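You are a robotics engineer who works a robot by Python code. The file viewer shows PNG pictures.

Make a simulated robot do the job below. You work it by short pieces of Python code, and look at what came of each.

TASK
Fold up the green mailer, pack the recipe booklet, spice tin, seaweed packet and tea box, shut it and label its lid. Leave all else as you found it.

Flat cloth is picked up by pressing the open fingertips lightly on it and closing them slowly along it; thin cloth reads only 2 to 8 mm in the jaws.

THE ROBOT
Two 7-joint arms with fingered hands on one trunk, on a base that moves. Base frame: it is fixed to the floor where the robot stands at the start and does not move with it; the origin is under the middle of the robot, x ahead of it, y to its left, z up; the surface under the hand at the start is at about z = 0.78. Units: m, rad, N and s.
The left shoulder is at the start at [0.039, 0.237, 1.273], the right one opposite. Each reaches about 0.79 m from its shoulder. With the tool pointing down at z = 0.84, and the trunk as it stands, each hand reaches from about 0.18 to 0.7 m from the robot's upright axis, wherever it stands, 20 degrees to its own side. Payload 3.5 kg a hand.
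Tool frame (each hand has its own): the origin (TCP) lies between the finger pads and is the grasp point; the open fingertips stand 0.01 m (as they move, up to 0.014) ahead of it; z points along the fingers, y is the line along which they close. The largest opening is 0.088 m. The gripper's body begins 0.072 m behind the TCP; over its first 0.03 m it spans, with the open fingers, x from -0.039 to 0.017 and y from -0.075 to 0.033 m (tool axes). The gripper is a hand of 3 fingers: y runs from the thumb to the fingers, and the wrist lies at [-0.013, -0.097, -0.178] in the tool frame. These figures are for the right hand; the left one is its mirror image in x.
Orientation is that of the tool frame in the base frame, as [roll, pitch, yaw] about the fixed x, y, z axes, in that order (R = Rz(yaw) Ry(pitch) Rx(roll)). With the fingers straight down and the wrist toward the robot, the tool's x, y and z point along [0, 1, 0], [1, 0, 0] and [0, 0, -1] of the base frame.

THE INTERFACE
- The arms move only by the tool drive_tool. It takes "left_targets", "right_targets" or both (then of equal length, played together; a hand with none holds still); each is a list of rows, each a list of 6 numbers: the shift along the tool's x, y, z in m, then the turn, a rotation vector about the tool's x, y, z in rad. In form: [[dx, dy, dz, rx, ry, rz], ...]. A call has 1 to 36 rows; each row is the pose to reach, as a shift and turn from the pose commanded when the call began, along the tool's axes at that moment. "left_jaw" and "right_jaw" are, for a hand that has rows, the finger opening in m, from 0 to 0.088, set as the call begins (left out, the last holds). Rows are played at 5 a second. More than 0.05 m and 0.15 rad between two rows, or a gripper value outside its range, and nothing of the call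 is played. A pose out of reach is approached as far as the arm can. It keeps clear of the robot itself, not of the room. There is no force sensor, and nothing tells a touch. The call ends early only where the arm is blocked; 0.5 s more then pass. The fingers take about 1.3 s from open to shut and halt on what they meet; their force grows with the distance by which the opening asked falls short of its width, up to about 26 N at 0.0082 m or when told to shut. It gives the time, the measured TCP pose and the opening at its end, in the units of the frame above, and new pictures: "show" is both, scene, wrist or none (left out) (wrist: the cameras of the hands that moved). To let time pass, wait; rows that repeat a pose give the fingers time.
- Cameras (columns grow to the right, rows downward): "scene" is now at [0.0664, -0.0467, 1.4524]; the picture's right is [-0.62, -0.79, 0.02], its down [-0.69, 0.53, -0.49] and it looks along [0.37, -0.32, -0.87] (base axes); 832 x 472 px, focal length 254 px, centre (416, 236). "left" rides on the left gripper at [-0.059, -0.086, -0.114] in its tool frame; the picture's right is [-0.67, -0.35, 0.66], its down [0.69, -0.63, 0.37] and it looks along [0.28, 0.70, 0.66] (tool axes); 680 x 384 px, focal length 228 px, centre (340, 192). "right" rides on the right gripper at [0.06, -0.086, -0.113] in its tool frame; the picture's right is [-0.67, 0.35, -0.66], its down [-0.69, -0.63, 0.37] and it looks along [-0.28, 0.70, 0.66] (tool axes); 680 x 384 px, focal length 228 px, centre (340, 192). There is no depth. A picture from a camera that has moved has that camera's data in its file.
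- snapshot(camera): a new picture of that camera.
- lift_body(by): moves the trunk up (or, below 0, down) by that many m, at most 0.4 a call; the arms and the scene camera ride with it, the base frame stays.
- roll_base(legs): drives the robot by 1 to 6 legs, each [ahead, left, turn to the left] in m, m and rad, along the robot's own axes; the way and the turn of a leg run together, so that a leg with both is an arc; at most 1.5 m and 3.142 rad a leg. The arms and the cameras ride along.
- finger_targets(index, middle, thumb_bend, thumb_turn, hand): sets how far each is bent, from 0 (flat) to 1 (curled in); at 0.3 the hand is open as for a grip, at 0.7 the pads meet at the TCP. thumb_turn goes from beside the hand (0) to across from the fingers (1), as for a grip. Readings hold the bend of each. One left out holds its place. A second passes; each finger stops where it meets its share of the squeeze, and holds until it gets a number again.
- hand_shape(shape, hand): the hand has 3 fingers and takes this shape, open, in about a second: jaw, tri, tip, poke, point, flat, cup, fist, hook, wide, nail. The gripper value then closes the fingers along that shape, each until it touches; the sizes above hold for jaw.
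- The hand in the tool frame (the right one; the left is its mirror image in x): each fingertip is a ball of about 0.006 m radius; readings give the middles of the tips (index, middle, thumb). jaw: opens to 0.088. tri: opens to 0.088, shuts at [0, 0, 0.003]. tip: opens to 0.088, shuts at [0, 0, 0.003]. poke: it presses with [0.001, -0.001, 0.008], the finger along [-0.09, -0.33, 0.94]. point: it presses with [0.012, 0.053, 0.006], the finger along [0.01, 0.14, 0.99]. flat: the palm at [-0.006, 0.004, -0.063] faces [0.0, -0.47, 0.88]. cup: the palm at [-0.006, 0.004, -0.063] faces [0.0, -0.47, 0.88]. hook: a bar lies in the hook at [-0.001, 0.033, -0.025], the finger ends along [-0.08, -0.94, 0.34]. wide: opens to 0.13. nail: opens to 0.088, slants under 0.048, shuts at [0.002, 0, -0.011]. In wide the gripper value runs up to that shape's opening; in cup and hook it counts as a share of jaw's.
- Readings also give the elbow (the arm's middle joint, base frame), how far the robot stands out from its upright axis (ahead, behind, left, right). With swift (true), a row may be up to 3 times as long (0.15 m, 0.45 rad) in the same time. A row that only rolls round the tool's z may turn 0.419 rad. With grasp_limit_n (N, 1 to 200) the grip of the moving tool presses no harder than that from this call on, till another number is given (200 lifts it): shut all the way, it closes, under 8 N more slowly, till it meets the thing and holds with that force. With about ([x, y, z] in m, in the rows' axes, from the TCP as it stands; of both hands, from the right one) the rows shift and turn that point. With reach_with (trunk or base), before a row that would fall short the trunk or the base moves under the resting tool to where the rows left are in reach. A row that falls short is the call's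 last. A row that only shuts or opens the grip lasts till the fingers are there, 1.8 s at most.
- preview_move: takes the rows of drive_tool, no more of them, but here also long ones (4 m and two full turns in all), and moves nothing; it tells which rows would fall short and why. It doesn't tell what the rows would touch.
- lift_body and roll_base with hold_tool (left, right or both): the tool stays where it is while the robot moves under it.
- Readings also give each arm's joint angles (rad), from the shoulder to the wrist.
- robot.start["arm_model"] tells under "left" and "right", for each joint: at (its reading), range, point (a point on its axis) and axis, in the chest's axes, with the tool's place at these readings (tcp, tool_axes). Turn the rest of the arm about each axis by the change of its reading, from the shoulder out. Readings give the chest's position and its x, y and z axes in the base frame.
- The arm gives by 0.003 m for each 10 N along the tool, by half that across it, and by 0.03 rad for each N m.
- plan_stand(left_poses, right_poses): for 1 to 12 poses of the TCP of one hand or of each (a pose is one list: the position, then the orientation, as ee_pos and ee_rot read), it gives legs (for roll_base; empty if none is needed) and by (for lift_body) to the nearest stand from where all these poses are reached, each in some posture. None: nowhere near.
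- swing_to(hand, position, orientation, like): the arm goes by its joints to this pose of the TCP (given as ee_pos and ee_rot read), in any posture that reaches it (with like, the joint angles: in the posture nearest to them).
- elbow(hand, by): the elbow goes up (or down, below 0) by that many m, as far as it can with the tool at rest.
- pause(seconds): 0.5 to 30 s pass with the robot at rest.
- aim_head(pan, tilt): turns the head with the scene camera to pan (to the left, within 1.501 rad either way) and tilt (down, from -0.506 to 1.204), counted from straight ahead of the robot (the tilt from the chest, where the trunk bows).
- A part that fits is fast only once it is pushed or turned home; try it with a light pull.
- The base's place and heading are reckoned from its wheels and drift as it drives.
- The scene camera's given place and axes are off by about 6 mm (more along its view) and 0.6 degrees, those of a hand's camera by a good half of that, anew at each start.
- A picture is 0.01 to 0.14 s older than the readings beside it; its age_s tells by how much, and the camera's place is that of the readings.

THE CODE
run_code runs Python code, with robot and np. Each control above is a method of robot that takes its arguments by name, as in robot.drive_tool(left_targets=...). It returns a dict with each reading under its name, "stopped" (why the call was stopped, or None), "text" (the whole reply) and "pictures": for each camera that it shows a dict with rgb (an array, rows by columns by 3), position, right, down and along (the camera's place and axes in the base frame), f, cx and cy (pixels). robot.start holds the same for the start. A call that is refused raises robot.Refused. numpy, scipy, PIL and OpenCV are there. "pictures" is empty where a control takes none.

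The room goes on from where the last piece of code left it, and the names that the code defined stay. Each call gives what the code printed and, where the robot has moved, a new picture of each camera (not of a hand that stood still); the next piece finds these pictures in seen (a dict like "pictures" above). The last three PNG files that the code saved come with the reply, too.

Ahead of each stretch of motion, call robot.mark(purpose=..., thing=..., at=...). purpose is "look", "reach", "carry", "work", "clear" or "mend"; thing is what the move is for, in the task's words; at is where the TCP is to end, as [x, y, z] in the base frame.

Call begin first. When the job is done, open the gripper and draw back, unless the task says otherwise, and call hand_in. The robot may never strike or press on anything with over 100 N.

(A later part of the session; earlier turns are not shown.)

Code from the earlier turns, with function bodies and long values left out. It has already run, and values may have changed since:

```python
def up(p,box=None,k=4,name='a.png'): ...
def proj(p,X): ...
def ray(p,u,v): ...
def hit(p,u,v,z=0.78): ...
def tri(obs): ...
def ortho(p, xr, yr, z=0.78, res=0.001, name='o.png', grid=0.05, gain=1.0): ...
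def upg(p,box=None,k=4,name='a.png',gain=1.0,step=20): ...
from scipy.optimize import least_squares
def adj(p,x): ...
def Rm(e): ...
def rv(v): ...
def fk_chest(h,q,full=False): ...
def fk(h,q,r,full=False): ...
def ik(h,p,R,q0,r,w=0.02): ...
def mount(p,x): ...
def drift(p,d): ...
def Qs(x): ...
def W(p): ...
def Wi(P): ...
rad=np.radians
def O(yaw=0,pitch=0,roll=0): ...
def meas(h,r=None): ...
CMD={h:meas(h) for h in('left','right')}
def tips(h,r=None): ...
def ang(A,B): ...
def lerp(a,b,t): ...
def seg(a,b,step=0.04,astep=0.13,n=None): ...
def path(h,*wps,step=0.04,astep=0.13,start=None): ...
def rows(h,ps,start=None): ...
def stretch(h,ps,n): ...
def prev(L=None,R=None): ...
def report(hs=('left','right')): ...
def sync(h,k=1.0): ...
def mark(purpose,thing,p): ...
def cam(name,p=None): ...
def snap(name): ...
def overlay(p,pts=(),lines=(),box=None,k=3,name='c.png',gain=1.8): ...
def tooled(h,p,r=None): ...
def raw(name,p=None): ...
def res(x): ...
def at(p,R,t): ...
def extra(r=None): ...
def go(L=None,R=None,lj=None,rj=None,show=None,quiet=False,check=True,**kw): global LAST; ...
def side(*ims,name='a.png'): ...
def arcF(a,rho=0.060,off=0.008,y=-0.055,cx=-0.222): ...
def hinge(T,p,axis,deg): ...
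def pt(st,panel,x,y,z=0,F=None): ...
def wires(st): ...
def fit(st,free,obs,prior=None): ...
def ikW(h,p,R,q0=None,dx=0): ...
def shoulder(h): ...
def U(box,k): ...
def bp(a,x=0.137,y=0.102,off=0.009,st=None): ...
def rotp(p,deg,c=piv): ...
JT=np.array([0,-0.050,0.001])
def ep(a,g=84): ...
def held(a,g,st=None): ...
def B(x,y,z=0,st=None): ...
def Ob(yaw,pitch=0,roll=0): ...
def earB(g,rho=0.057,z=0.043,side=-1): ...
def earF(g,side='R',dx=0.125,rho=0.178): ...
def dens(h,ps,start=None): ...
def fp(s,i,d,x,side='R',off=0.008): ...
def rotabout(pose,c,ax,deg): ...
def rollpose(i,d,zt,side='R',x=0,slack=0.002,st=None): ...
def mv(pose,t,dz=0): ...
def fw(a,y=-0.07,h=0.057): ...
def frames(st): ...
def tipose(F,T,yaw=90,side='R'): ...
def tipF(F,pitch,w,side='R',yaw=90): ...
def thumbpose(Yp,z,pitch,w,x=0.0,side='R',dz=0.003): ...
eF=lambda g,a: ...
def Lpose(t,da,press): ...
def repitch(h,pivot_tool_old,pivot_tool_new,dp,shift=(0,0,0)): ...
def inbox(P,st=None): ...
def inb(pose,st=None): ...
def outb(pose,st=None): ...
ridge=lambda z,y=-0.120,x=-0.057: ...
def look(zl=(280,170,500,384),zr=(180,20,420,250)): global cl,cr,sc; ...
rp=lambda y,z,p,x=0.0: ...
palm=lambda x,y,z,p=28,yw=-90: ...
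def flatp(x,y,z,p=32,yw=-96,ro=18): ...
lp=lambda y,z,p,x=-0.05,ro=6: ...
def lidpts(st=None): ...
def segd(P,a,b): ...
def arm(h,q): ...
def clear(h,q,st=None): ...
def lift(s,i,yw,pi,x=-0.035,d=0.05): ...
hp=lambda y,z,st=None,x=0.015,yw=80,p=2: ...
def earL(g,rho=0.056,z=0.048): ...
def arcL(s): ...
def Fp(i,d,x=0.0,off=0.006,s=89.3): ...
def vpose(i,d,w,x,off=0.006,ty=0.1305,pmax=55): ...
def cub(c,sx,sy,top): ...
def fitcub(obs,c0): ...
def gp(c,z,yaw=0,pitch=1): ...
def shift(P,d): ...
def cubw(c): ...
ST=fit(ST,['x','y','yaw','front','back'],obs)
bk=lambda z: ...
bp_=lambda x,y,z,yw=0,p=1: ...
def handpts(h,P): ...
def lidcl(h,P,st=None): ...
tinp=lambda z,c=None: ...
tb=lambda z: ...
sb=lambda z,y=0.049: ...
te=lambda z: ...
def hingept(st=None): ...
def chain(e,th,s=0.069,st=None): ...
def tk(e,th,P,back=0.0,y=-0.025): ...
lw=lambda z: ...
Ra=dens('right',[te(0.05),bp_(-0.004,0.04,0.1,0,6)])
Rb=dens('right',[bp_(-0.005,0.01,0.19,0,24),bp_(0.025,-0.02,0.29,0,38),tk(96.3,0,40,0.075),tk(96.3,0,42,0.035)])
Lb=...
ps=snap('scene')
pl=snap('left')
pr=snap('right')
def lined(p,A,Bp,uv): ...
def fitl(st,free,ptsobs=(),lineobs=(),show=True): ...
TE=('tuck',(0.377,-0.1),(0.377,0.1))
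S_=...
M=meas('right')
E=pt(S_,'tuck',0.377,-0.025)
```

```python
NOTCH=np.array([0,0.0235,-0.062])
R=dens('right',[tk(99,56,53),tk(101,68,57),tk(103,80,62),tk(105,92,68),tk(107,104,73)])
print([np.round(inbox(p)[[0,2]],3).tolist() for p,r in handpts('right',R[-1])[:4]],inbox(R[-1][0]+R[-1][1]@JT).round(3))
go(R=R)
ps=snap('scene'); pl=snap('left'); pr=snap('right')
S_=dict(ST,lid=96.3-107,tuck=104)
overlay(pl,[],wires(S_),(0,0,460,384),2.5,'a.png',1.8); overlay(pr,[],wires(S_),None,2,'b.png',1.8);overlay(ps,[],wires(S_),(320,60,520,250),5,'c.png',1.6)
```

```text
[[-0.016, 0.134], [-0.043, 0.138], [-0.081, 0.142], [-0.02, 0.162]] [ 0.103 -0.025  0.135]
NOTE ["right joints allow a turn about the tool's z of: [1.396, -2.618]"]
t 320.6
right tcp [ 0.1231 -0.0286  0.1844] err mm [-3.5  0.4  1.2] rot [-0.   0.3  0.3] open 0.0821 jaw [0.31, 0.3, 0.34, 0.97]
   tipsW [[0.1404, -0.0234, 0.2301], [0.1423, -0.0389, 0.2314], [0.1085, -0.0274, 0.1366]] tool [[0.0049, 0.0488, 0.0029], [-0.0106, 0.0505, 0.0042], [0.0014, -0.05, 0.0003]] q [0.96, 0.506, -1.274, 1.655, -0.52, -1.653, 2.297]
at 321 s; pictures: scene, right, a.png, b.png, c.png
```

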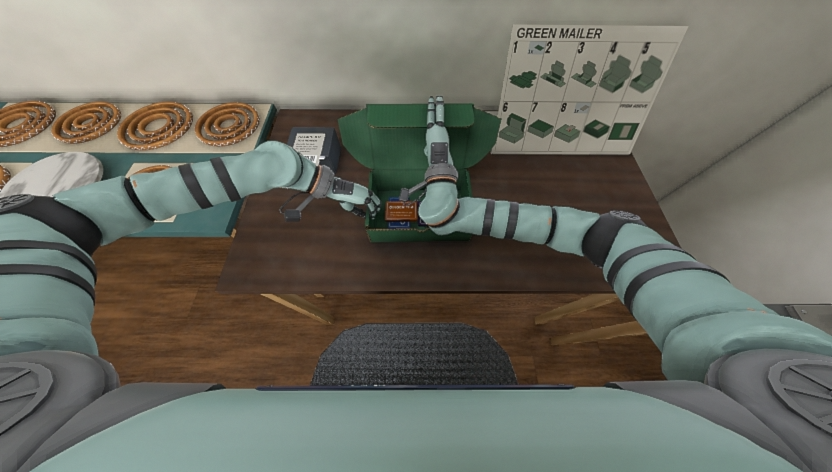

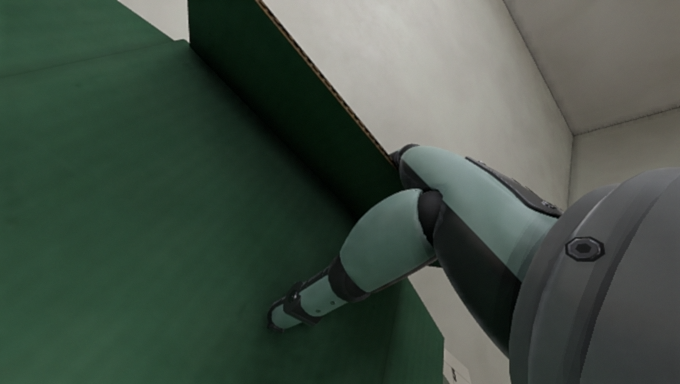

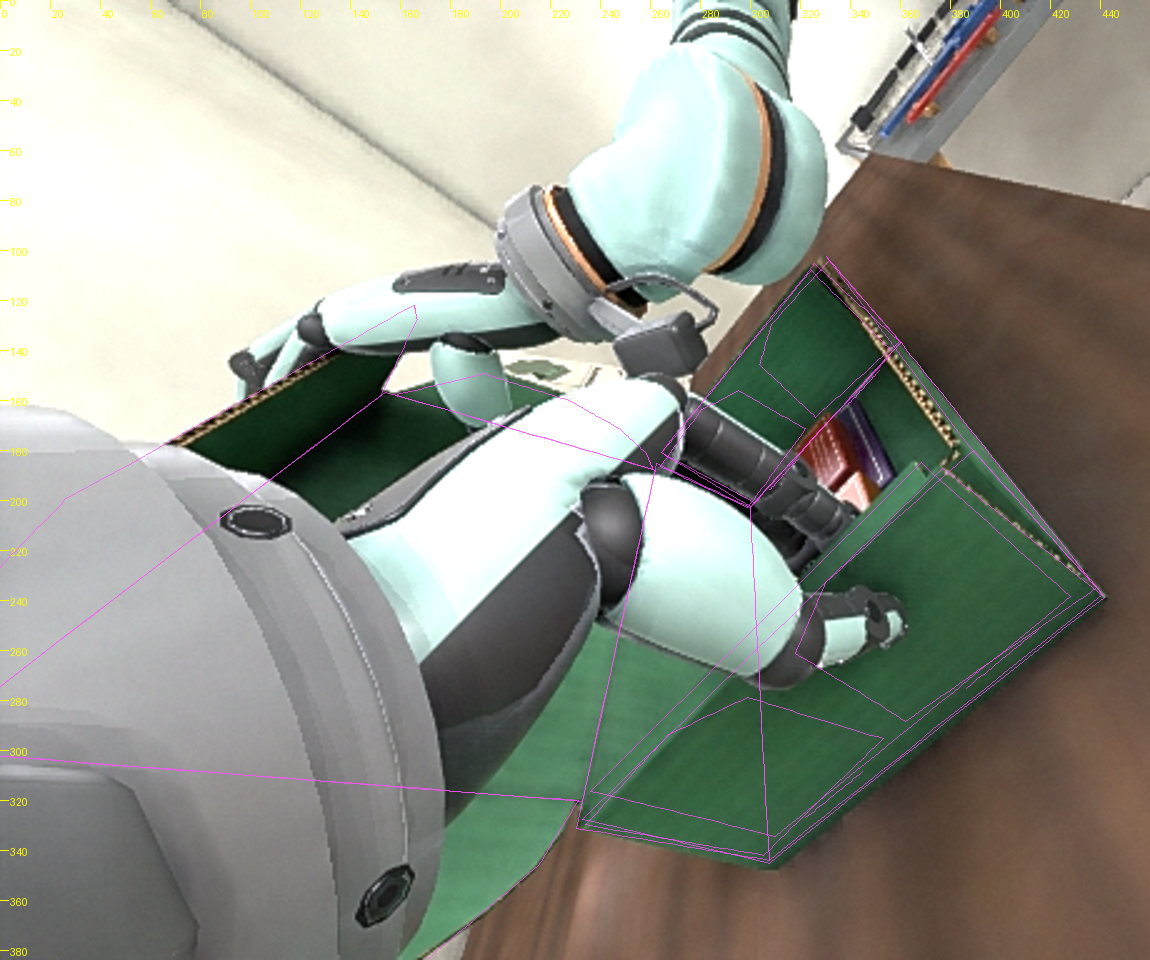

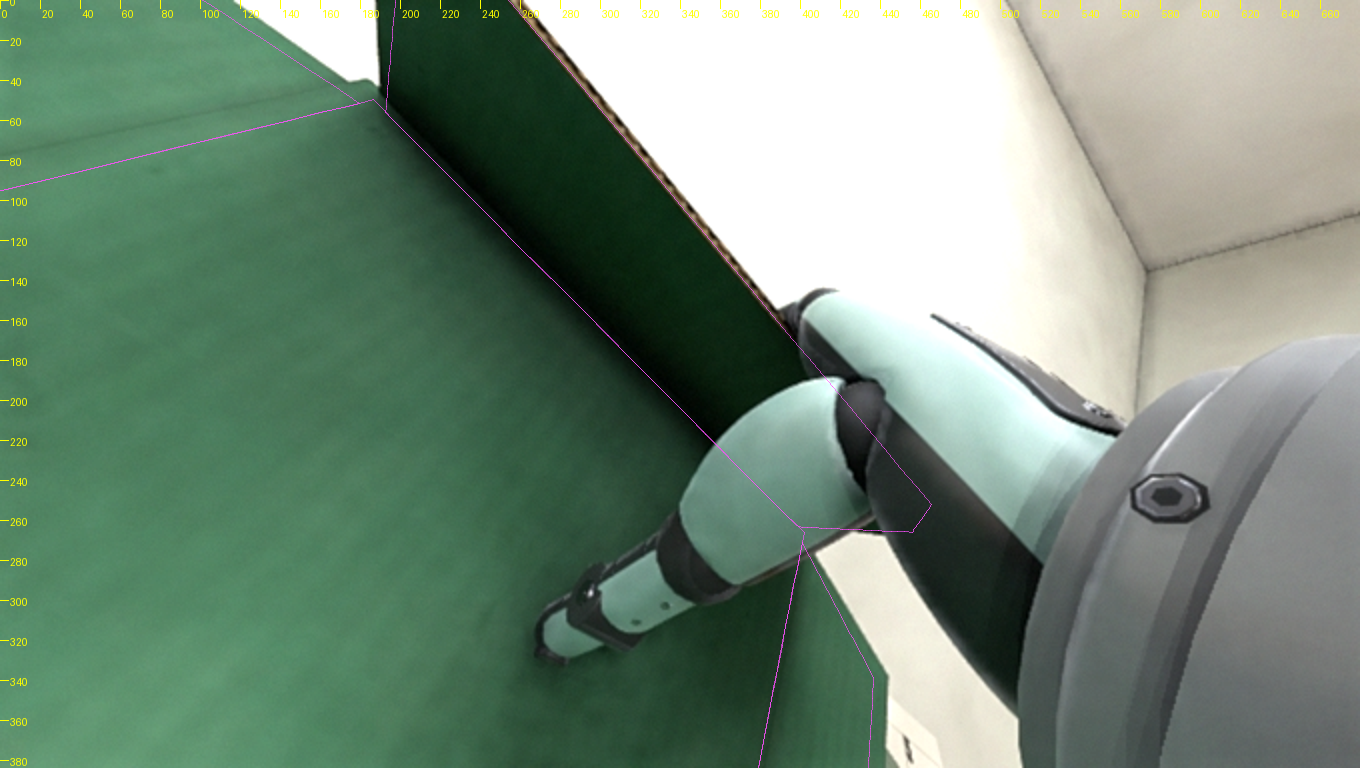

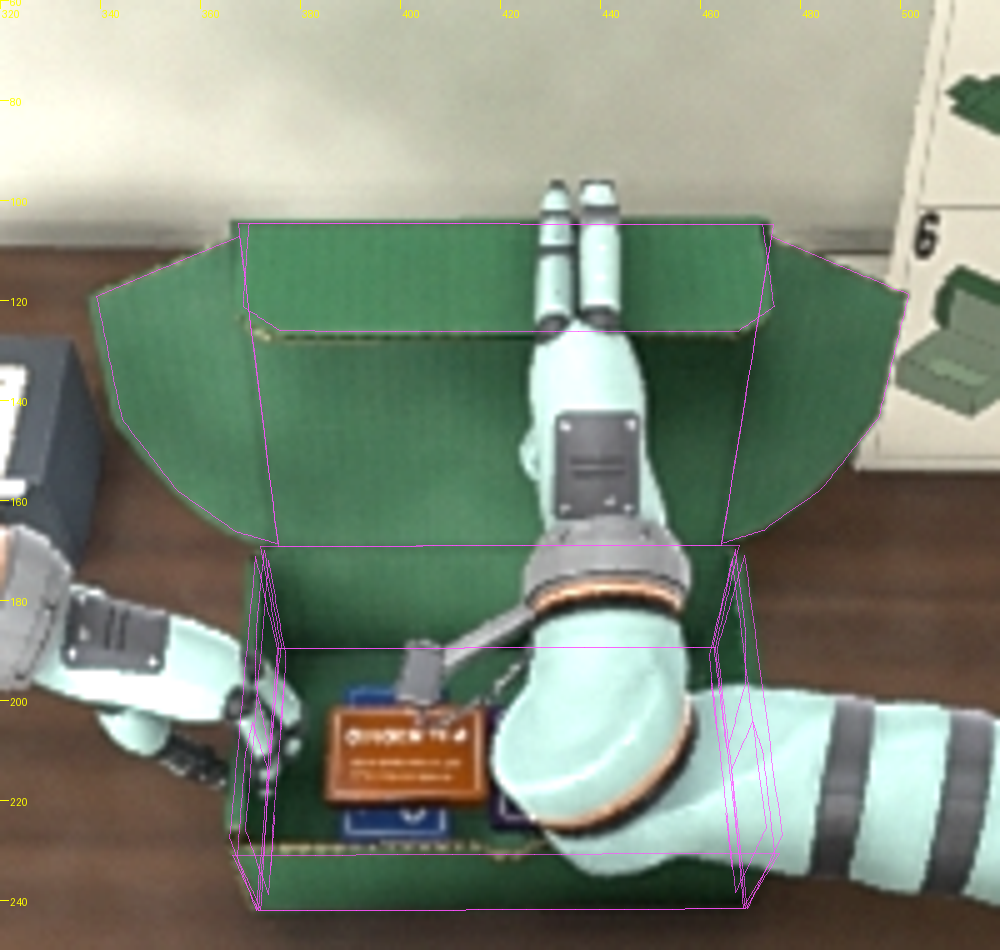

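```python
def flap(g,e,th,thh,al,r=0.112,s=0.048,back=0.0,yc=0.114,st=None):
    "pinch pose on dust flap g at lid elevation e, flap fold th, hand fold thh, hand slant al"
    h=hingept(st); rh=np.array([-np.cos(rad(e)),0,np.sin(rad(e))]); n=np.array([-np.sin(rad(e)),0,-np.cos(rad(e))]); Y=np.array([0,g,0.])
    sv=lambda t:Y*np.cos(rad(t))+n*np.sin(rad(t))
    ty=Y*np.sin(rad(thh))-n*np.cos(rad(thh)); tz=-(sv(thh)*np.cos(rad(al))+rh*np.sin(rad(al)))
    Rm=np.c_[np.cross(ty,tz),ty,tz]
    p=np.array([h[0],0,h[1]])+r*rh+yc*Y+s*sv(th)-tz*(0.003+back)
    return outb((p,Rm))
SR=dict(ST,tuck=47,lid=0)
Rback=dens('right',[tk(105,92,68),tk(102,76,60),tk(99,58,53),tk(96.3,44,50,0.008)])
Rside=dens('right',[tk(96.3,44,49,0.014,y=-0.08),tk(96.3,44,46,0.02,y=-0.15),flap(-1,96.3,0,12,35,back=0.05),flap(-1,96.3,0,12,35,back=0.03)],start=Rback[-1])
print(len(Rback),len(Rside)); print(np.array([lidcl('right',P,SR) for P in Rside]))
Lout=dens('left',[lw(0.1)])
Lside=dens('left',[outb((np.array([-0.03,0.16,0.15]),O(-65,12,-12))),outb((np.array([0.04,0.22,0.21]),O(-15,8,-40))),flap(1,96.3,0,12,35,back=0.055),flap(1,96.3,0,12,35,back=0.03)],start=Lout[-1])
print(len(Lside)); print(np.array([lidcl('left',P,SR) for P in Lside]))
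def foldseq(g): return [flap(g,97,0,12,35),flap(g,98,20,27,35),flap(g,98,45,45,35),flap(g,98,70,60,35),flap(g,98,94,75,35),flap(g,75,94,75,38),flap(g,48,94,75,46)]
sparse=lambda h,ps:rows(h,ps)
print(robot.preview_move(right_targets=rows('right',[Rback[-1],Rside[3],Rside[-1]]+foldseq(-1)),left_targets=rows('left',[Lout[-1],Lside[5],Lside[-1]]+foldseq(1)))['text'])
for P in foldseq(-1): print([np.round(inbox(p),3).tolist() for p,r in handpts('right',P)[:3:2]])
```

```text
4 14
[[ 0.098  0.126  0.122  0.069  0.024 -0.01   0.043  0.011]
 [ 0.1    0.128  0.125  0.071  0.026 -0.009  0.043  0.009]
 [ 0.102  0.13   0.128  0.075  0.03  -0.002  0.044  0.011]
 [ 0.103  0.132  0.138  0.088  0.049  0.028  0.059  0.036]
 [ 0.098  0.129  0.138  0.089  0.054  0.039  0.061  0.047]
 [ 0.093  0.127  0.139  0.092  0.061  0.051  0.065  0.057]
 [ 0.09   0.127  0.143  0.097  0.07   0.064  0.07   0.057]
 [ 0.09   0.129  0.148  0.104  0.08   0.075  0.076  0.054]
 [ 0.094  0.135  0.155  0.113  0.091  0.072  0.084  0.052]
 [ 0.1    0.142  0.163  0.122  0.09   0.071  0.084  0.05 ]
 [ 0.109  0.152  0.173  0.129  0.09   0.071  0.084  0.05 ]
 [ 0.121  0.164  0.184  0.131  0.092  0.073  0.085  0.052]
 [ 0.135  0.177  0.186  0.133  0.094  0.075  0.087  0.054]
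 [ 0.116  0.159  0.169  0.115  0.075  0.056  0.069  0.038]]
17
[[0.189 0.181 0.123 0.1   0.105 0.114 0.12  0.115]
 [0.194 0.188 0.136 0.107 0.103 0.109 0.122 0.109]
 [0.196 0.196 0.149 0.115 0.103 0.101 0.125 0.103]
 [0.197 0.201 0.163 0.124 0.104 0.095 0.129 0.098]
 [0.194 0.204 0.171 0.128 0.101 0.087 0.125 0.084]
 [0.191 0.207 0.179 0.133 0.099 0.077 0.122 0.073]
 [0.189 0.209 0.188 0.139 0.1   0.071 0.121 0.058]
 [0.186 0.212 0.197 0.145 0.103 0.069 0.121 0.047]
 [0.184 0.215 0.205 0.152 0.108 0.071 0.122 0.041]
 [0.183 0.218 0.212 0.158 0.114 0.077 0.123 0.043]
 [0.182 0.22  0.219 0.165 0.12  0.086 0.125 0.051]
 [0.173 0.213 0.214 0.159 0.116 0.083 0.118 0.05 ]
 [0.163 0.205 0.208 0.154 0.111 0.082 0.111 0.05 ]
 [0.154 0.197 0.202 0.148 0.107 0.081 0.103 0.053]
 [0.147 0.189 0.196 0.142 0.102 0.08  0.096 0.056]
 [0.14  0.182 0.189 0.136 0.098 0.08  0.09  0.06 ]
 [0.116 0.159 0.167 0.113 0.074 0.056 0.067 0.039]]
left hand would fall short: row 10 (row 10: the arm would meet the robot's body; short by 0.004 m and 0.017 rad; another posture of the arm reaches the last pose; with reach_with the robot looks for a place from which the rows are in reach)
left fingertips at the last pose, as now bent (base frame): [[0.371, -0.222, 0.915], [0.369, -0.219, 0.901], [0.364, -0.236, 0.907]]
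right fingertips at the last pose, as now bent (base frame): [[0.349, -0.495, 0.922], [0.35, -0.499, 0.907], [0.338, -0.399, 0.901]]
[[0.021, -0.203, 0.311], [-0.013, -0.294, 0.293]]
[[0.001, -0.174, 0.316], [-0.055, -0.254, 0.301]]
[[-0.016, -0.13, 0.318], [-0.093, -0.189, 0.306]]
[[-0.019, -0.086, 0.319], [-0.109, -0.124, 0.309]]
[[-0.007, -0.043, 0.317], [-0.104, -0.057, 0.308]]
[[-0.089, -0.042, 0.265], [-0.177, -0.056, 0.223]]
[[-0.149, -0.037, 0.179], [-0.218, -0.052, 0.111]]
at 321 s; pictures: scene
```

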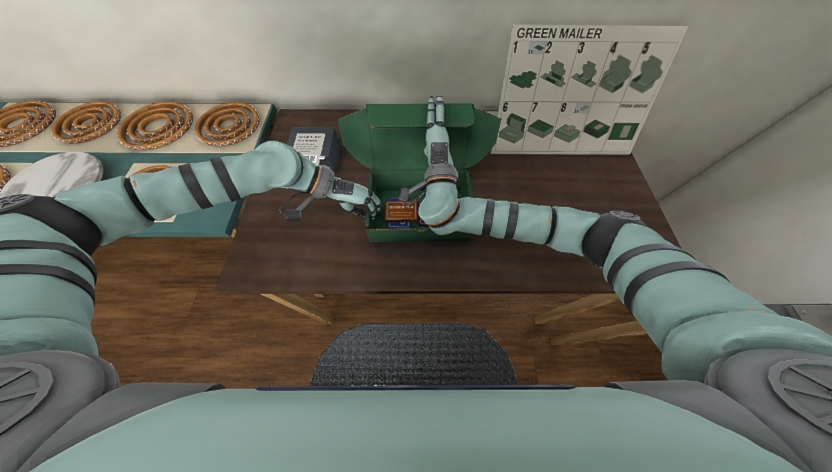

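```python
def flap(g,e,th,lag,al,r=0.112,s=0.048,back=0.0,yc=0.114,st=None):
    "pinch pose on dust flap g at lid elevation e, flap fold th; hand trails by lag about its x; hand slant al"
    h=hingept(st); rh=np.array([-np.cos(rad(e)),0,np.sin(rad(e))]); n=np.array([-np.sin(rad(e)),0,-np.cos(rad(e))]); Y=np.array([0,g,0.])
    sv=Y*np.cos(rad(th))+n*np.sin(rad(th)); m=Y*np.sin(rad(th))-n*np.cos(rad(th)); d=-(sv*np.cos(rad(al))+rh*np.sin(rad(al)))
    c_,s_=np.cos(rad(lag)),np.sin(rad(lag)); tz=d*c_-m*s_; ty=m*c_+d*s_
    p=np.array([h[0],0,h[1]])+r*rh+yc*Y+s*sv-tz*0.003-d*back
    return outb((p,np.c_[np.cross(ty,tz),ty,tz]))
def foldseq(g): return [flap(g,97,0,-12,35),flap(g,98,20,-8,35),flap(g,98,45,0,35),flap(g,98,70,12,35),flap(g,98,93,21,35),flap(g,75,93,21,38),flap(g,50,93,21,46)]
print(robot.preview_move(right_targets=rows('right',[Rback[-1],Rside[3],Rside[-1]]+foldseq(-1)),left_targets=rows('left',[Lout[-1],Lside[5],Lside[-1]]+foldseq(1)))['text'])
for P in foldseq(-1): print([np.round(inbox(p),3).tolist() for p,r in handpts('right',P)[:3:2]])
```

```text
every row is in reach
left fingertips at the last pose, as now bent (base frame): [[0.374, -0.22, 0.917], [0.371, -0.22, 0.903], [0.364, -0.235, 0.913]]
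right fingertips at the last pose, as now bent (base frame): [[0.358, -0.497, 0.914], [0.357, -0.497, 0.899], [0.334, -0.401, 0.917]]
[[0.008, -0.206, 0.301], [-0.019, -0.298, 0.28]]
[[-0.008, -0.171, 0.309], [-0.061, -0.252, 0.293]]
[[-0.016, -0.13, 0.318], [-0.093, -0.189, 0.306]]
[[-0.011, -0.099, 0.326], [-0.103, -0.134, 0.317]]
[[-0.002, -0.069, 0.33], [-0.099, -0.077, 0.32]]
[[-0.089, -0.069, 0.279], [-0.178, -0.077, 0.237]]
[[-0.15, -0.07, 0.204], [-0.223, -0.078, 0.138]]
at 321 s; pictures: scene
```

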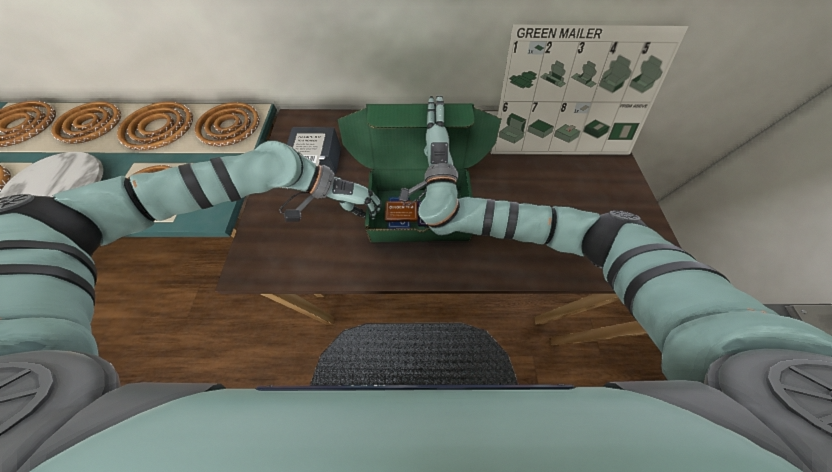

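```python
Rback=dens('right',[tk(105,92,68),tk(102,76,60),tk(99,58,53),tk(96.3,42,50,0.008),tk(96.3,38,48,0.03,y=-0.035)])
mark('clear','green mailer',Rback[-1][0])
go(R=Rback)
go(L=[CMD['left']],lj=0.05,quiet=True)
ps=snap('scene'); pl=snap('left'); pr=snap('right')
overlay(pl,[],wires(SR),(0,0,460,384),2.5,'a.png',1.8); overlay(pr,[],wires(SR),None,2,'b.png',1.8);overlay(ps,[],wires(SR),(320,60,520,250),5,'c.png',1.6)
```

```text
NOTE ["right joints allow a turn about the tool's z of: [1.222, -2.094]"]
t 322.1
right tcp [ 0.0866 -0.0417  0.2464] err mm [-0.5 -2.2  0.6] rot [ 0.1 -0.2  0.1] open 0.0874 jaw [0.31, 0.3, 0.29, 0.97]
   tipsW [[0.1212, -0.0364, 0.2808], [0.1235, -0.0519, 0.2812], [0.0533, -0.0418, 0.2079]] tool [[0.0049, 0.0488, 0.0029], [-0.0106, 0.0505, 0.0042], [0.0002, -0.0509, 0.0009]] q [0.983, 0.581, -0.976, 2.091, 0.204, -1.831, 1.857]
NOTE ["left joints allow a turn about the tool's z of: [2.967, -0.349]"]
at 324 s; pictures: scene, right, left, a.png, b.png, c.png
```

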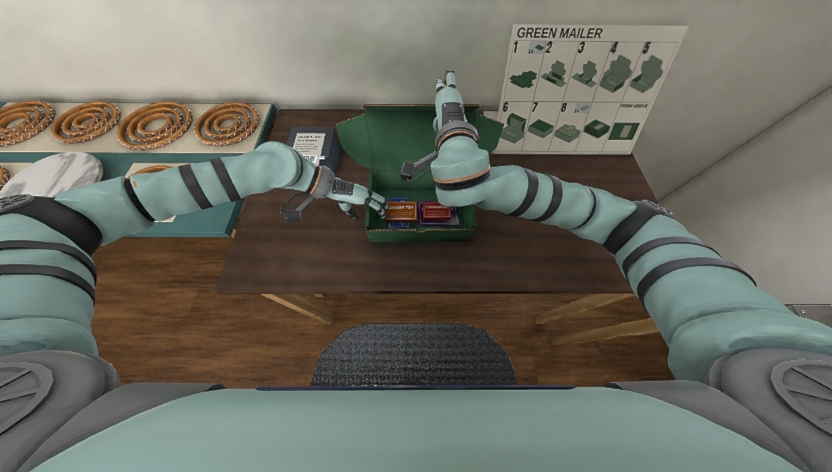

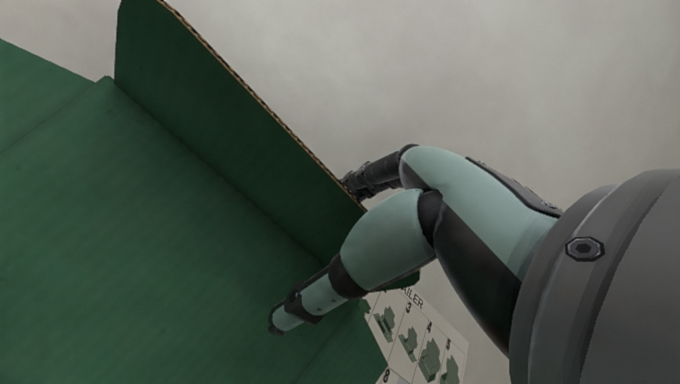

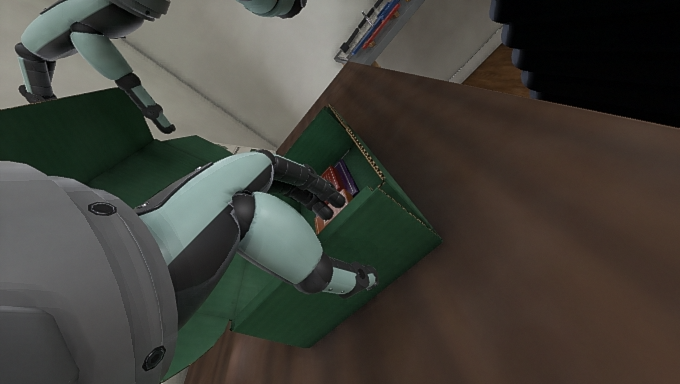

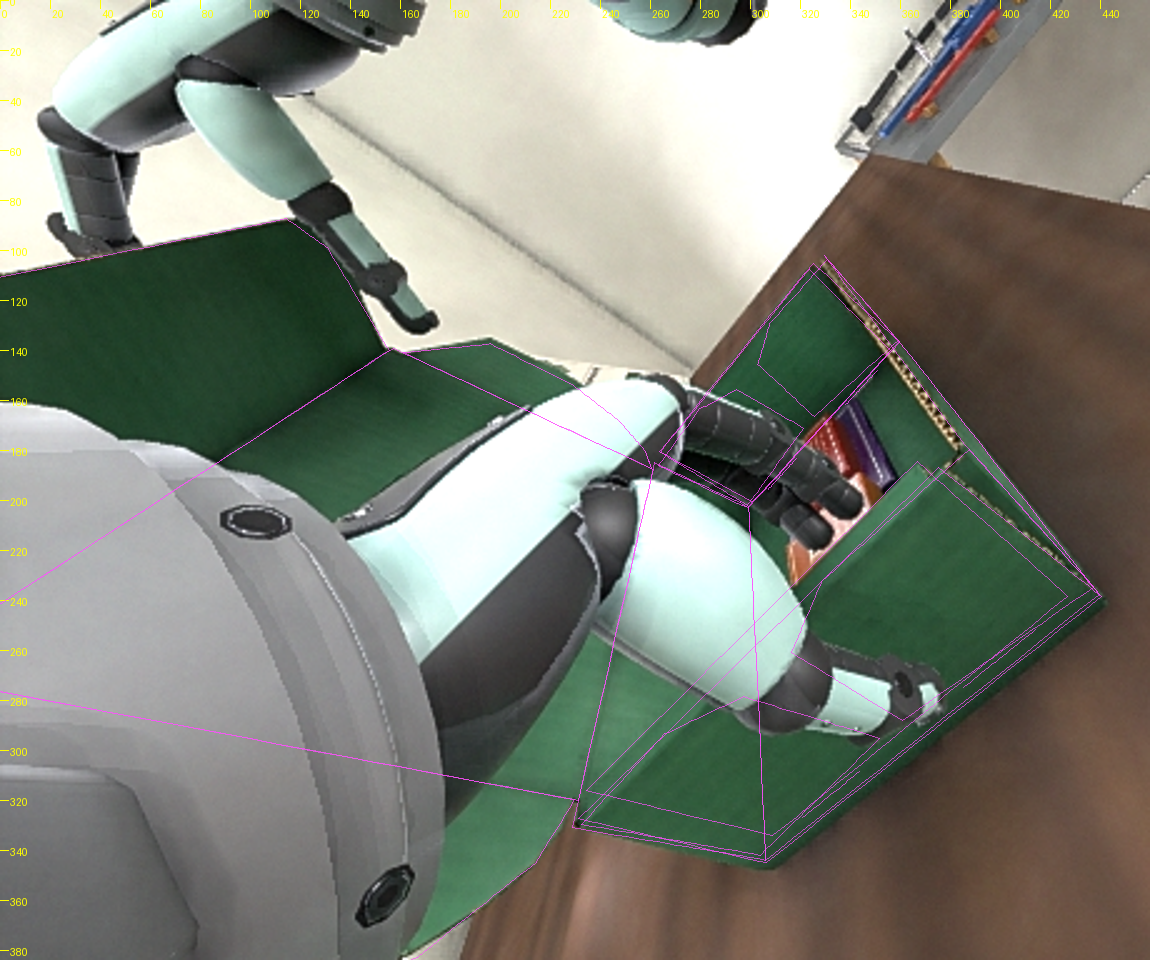

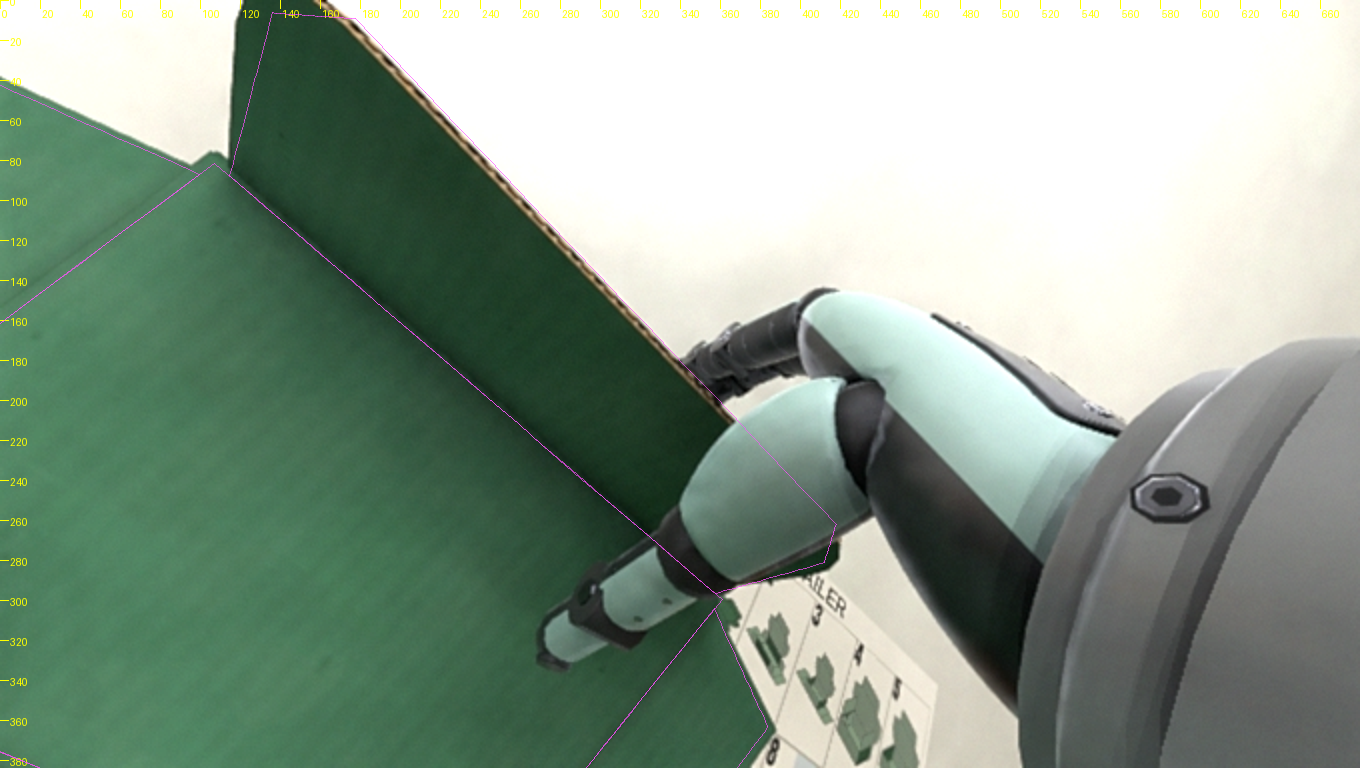

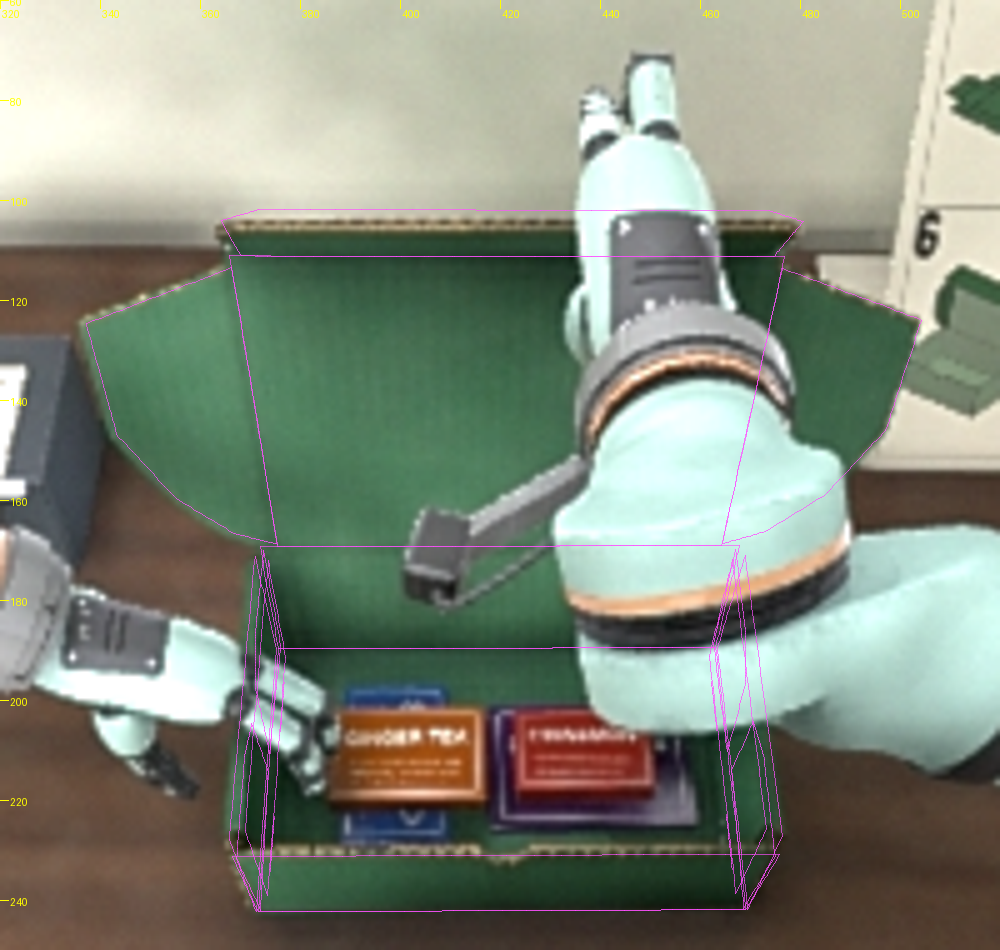

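```python
ST.update(y=ST['y']+0.0015,tuck=50); SR=dict(ST)
Rside=dens('right',[tk(96.3,38,47,0.03,y=-0.1),tk(96.3,40,44,0.028,y=-0.155),flap(-1,96.3,0,-10,35,back=0.05),flap(-1,96.3,0,-12,35,back=0.025)])
Lside=dens('left',[lw(0.1),outb((np.array([-0.03,0.16,0.15]),O(-65,12,-12))),outb((np.array([0.04,0.22,0.21]),O(-15,8,-40))),flap(1,96.3,0,-12,35,back=0.055),flap(1,96.3,0,-12,35,back=0.025)])
print(np.min([lidcl('right',P,SR) for P in Rside],axis=0),np.min([lidcl('left',P,SR) for P in Lside],axis=0),len(Rside),len(Lside))
mark('reach','green mailer',flap(-1,96.3,0,-12,35)[0])
go(L=Lside,R=Rside)
ps=snap('scene'); pl=snap('left'); pr=snap('right')
overlay(pl,[meas('left')[0]],wires(SR),None,2,'a.png',1.8); overlay(pr,[meas('right')[0]],wires(SR),None,2,'b.png',1.8)
```

```text
[0.092 0.128 0.129 0.074 0.03  0.008 0.038 0.019] [0.113 0.157 0.11  0.095 0.067 0.051 0.061 0.039] 14 17
NOTE ["left joints allow a turn about the tool's z of: [0.175, -0.524]", "right joints allow a turn about the tool's z of: [2.094, 0.0]"]
t 327.7
left tcp [0.1071 0.183  0.2024] err mm [-2.6  0.8  1.5] rot [-0.1  0.1 -0.2] open 0.0494 jaw [0.47, 0.47, 0.49, 1.0]
   tipsW [[0.1387, 0.1824, 0.2044], [0.138, 0.1914, 0.193], [0.0764, 0.1751, 0.201]] tool [[-0.0049, 0.031, 0.004], [0.0096, 0.0318, 0.0033], [-0.0004, -0.0316, 0.0025]] q [1.787, 1.271, -2.096, 1.854, 2.285, 0.271, 0.548]
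right tcp [ 0.1129 -0.189   0.2017] err mm [-0.5 -1.5  0.8] rot [ 0.1  0.1 -0. ] open 0.0878 jaw [0.3, 0.3, 0.29, 0.97]
   tipsW [[0.1609, -0.1925, 0.2053], [0.1624, -0.1999, 0.1911], [0.0628, -0.18, 0.2009]] tool [[0.0051, 0.048, 0.0017], [-0.0106, 0.0505, 0.0042], [0.0002, -0.0509, 0.0009]] q [0.942, 1.293, -0.969, 1.808, 1.349, -0.367, 1.424]
at 328 s; pictures: scene, right, left, a.png, b.png
```

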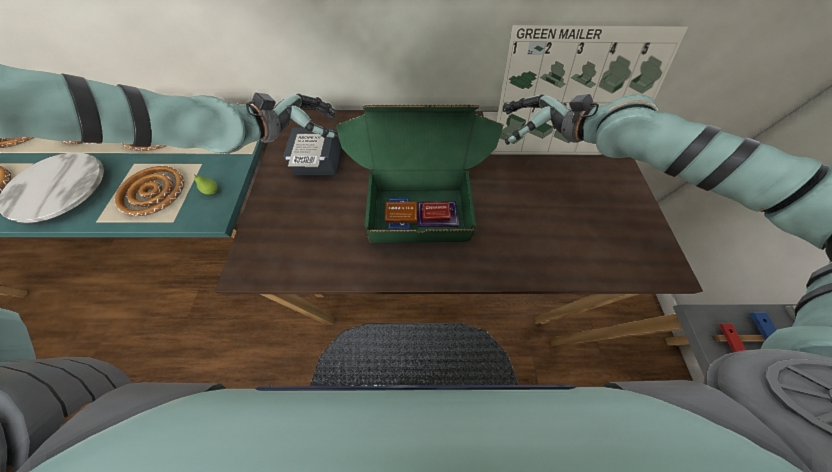

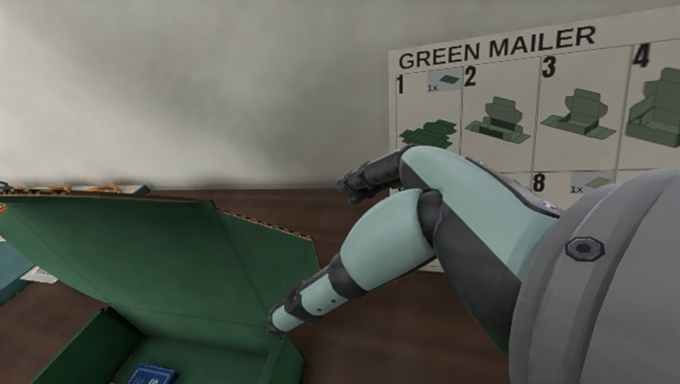

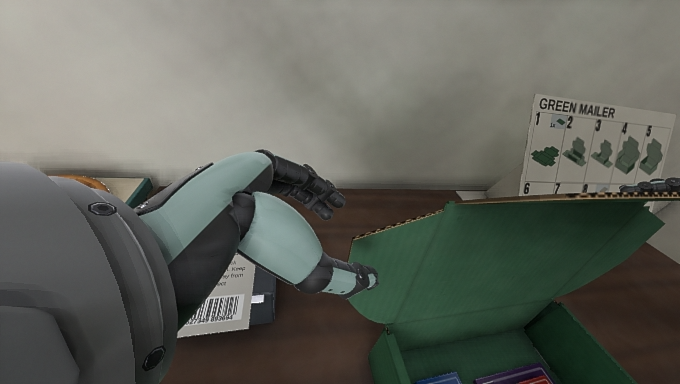

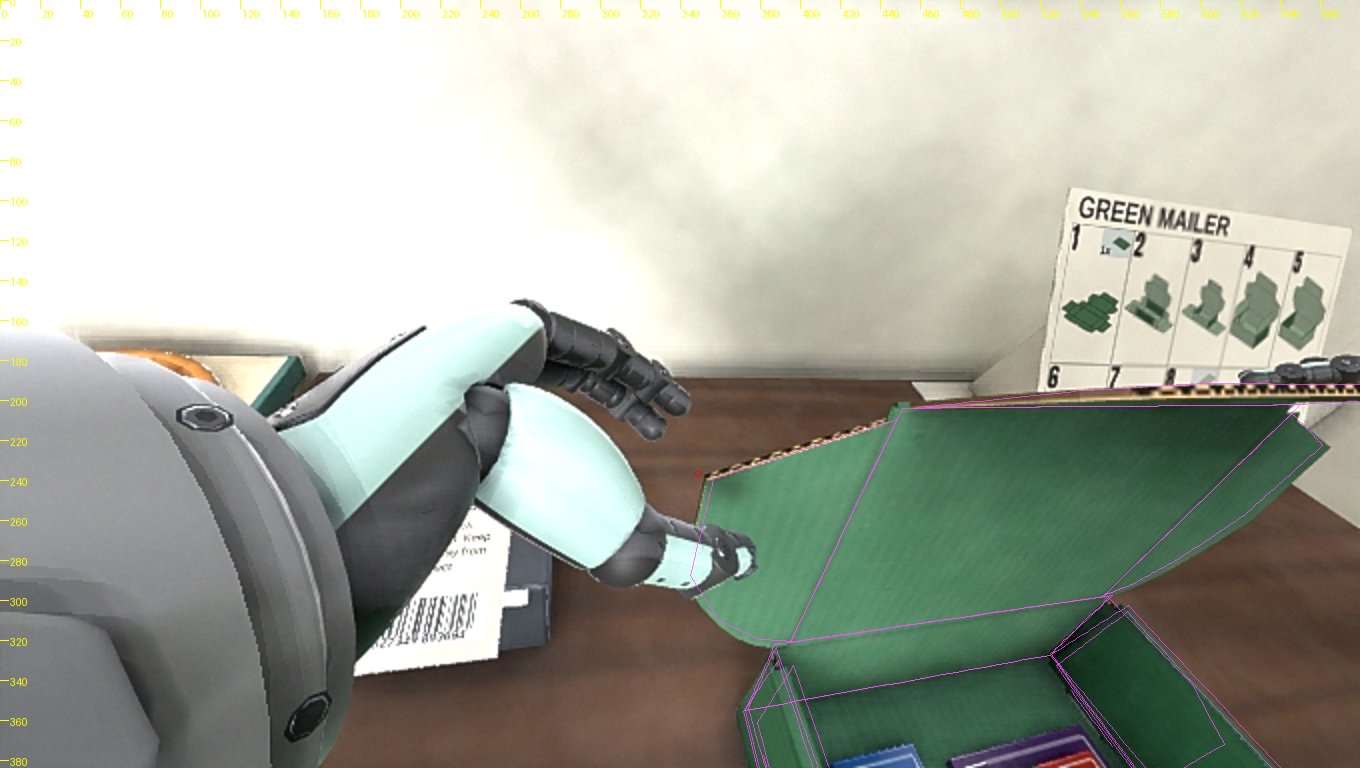

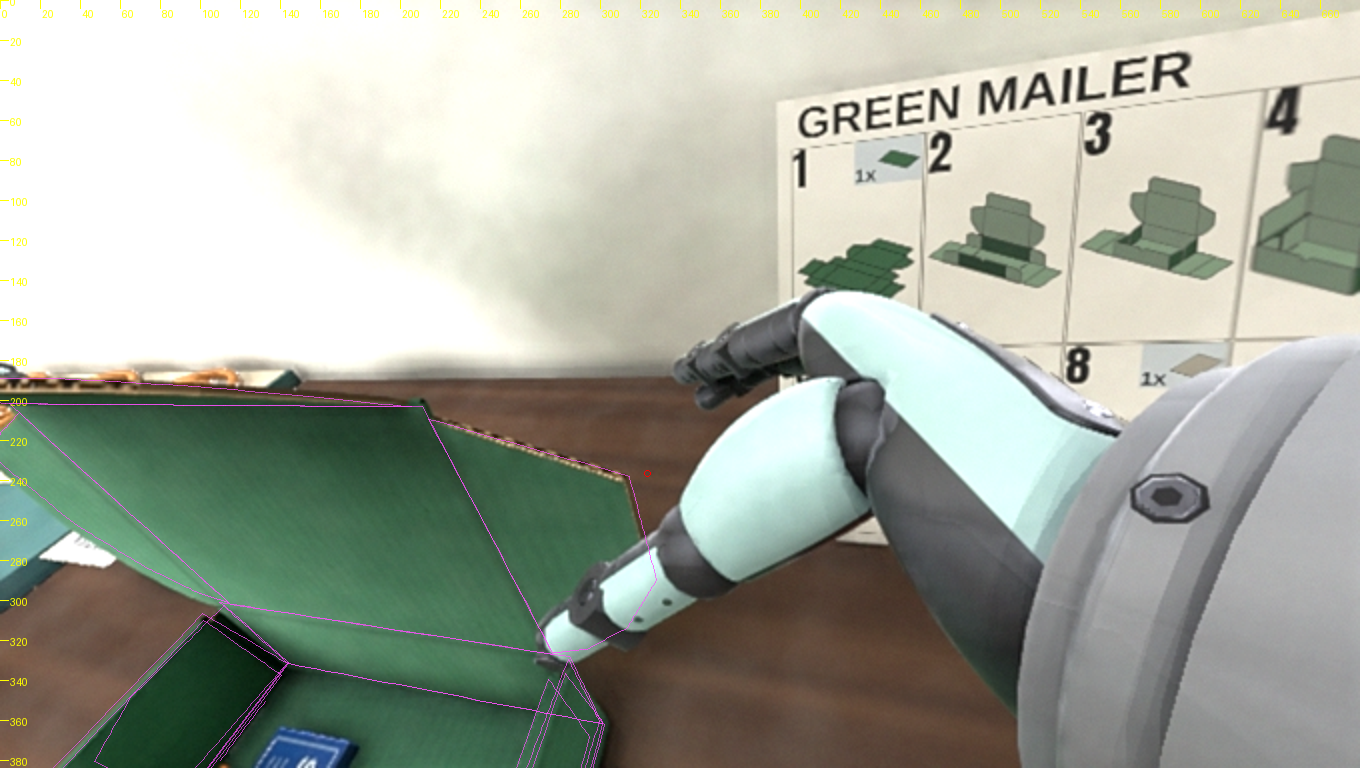

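```python
fl=lambda g,e,th,lag,al=35,**k:flap(g,e,th,lag,al,r=0.11,s=0.047,**k)
pin={g:[fl(g,96.3,0,-11,back=0.012),fl(g,96.3,0,-10)] for g in (1,-1)}
fo={g:[fl(g,97,10,-10),fl(g,98,22,-8),fl(g,98,34,-4),fl(g,98,46,0),fl(g,98,58,6),fl(g,98,70,11),fl(g,98,82,16),fl(g,98,93,20)] for g in (1,-1)}
lo={g:[fl(g,e,93,20,35+(98-e)*11/48) for e in (92,85,78,71,64,57,50)] for g in (1,-1)}
Lq=dens('left',pin[1]+fo[1]+lo[1]); Rq=dens('right',pin[-1]+fo[-1]+lo[-1]); print(len(Lq),len(Rq)); print(prev(L=Lq[:36],R=Rq[:36])[:500])
go(L=dens('left',pin[1]),R=dens('right',pin[-1]),rj=0.05,quiet=True)
go(L=[CMD['left']],R=[CMD['right']],lj=0.0,rj=0.0,grasp_limit_n=24)
ps=snap('scene'); pl=snap('left'); pr=snap('right')
overlay(pl,[],wires(SR),(220,130,520,384),3,'a.png',1.8); overlay(pr,[],wires(SR),(160,130,460,384),3,'b.png',1.8)
```

```text
24 24
left hand would fall short: row 8, 9, 10, 11, 12, 13, 14, 15, 16, 17, 18, 19, 20, 21 (row 8: joint 3, 5 at its end (1 is at the shoulder); short by 0.004 m and 0.07 rad; another posture of the arm reaches the last pose; with reach_with the robot looks for a place from which the rows are in reach)
left fingertips at the last pose, as now bent (base frame): [[0.386, -0.196, 0.914], [0.383, -0.196, 0.901], [0.358, -0.253, 0.914]]
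right fingertips at the last pose, as now bent (base frame): [[0.358,
NOTE ["left joints allow a turn about the tool's z of: [0.175, -0.698]", "right joints allow a turn about the tool's z of: [2.094, 0.0]"]
NOTE ["left joints allow a turn about the tool's z of: [0.175, -0.698]", "right joints allow a turn about the tool's z of: [2.094, 0.0]"]
t 331.8
left tcp [0.1077 0.161  0.1844] err mm [-0.5  0.3 -0.2] rot [ 0.2 -0.2 -0.1] open 0.0 jaw [0.71, 0.71, 0.68, 1.0]
   tipsW [[0.1105, 0.1565, 0.1874], [0.1101, 0.1631, 0.1756], [0.101, 0.1583, 0.1835]] tool [[-0.0053, 0.0021, 0.0022], [0.0081, 0.0027, 0.0037], [-0.0002, -0.007, 0.0019]] q [1.768, 1.196, -2.101, 1.833, 2.292, 0.304, 0.536]
right tcp [ 0.1123 -0.1678  0.1844] err mm [ 0.8 -1.7 -0.2] rot [ 0.1 -0.1  0. ] open 0.0001 jaw [0.71, 0.71, 0.69, 1.0]
   tipsW [[0.1157, -0.1628, 0.1862], [0.1144, -0.173, 0.1729], [0.1057, -0.1664, 0.1834]] tool [[0.0047, 0.0027, 0.0034], [-0.0121, 0.0029, 0.0027], [-0.0005, -0.0067, 0.0011]] q [0.942, 1.227, -0.981, 1.791, 1.314, -0.386, 1.438]
at 332 s; pictures: scene, right, left, a.png, b.png
```

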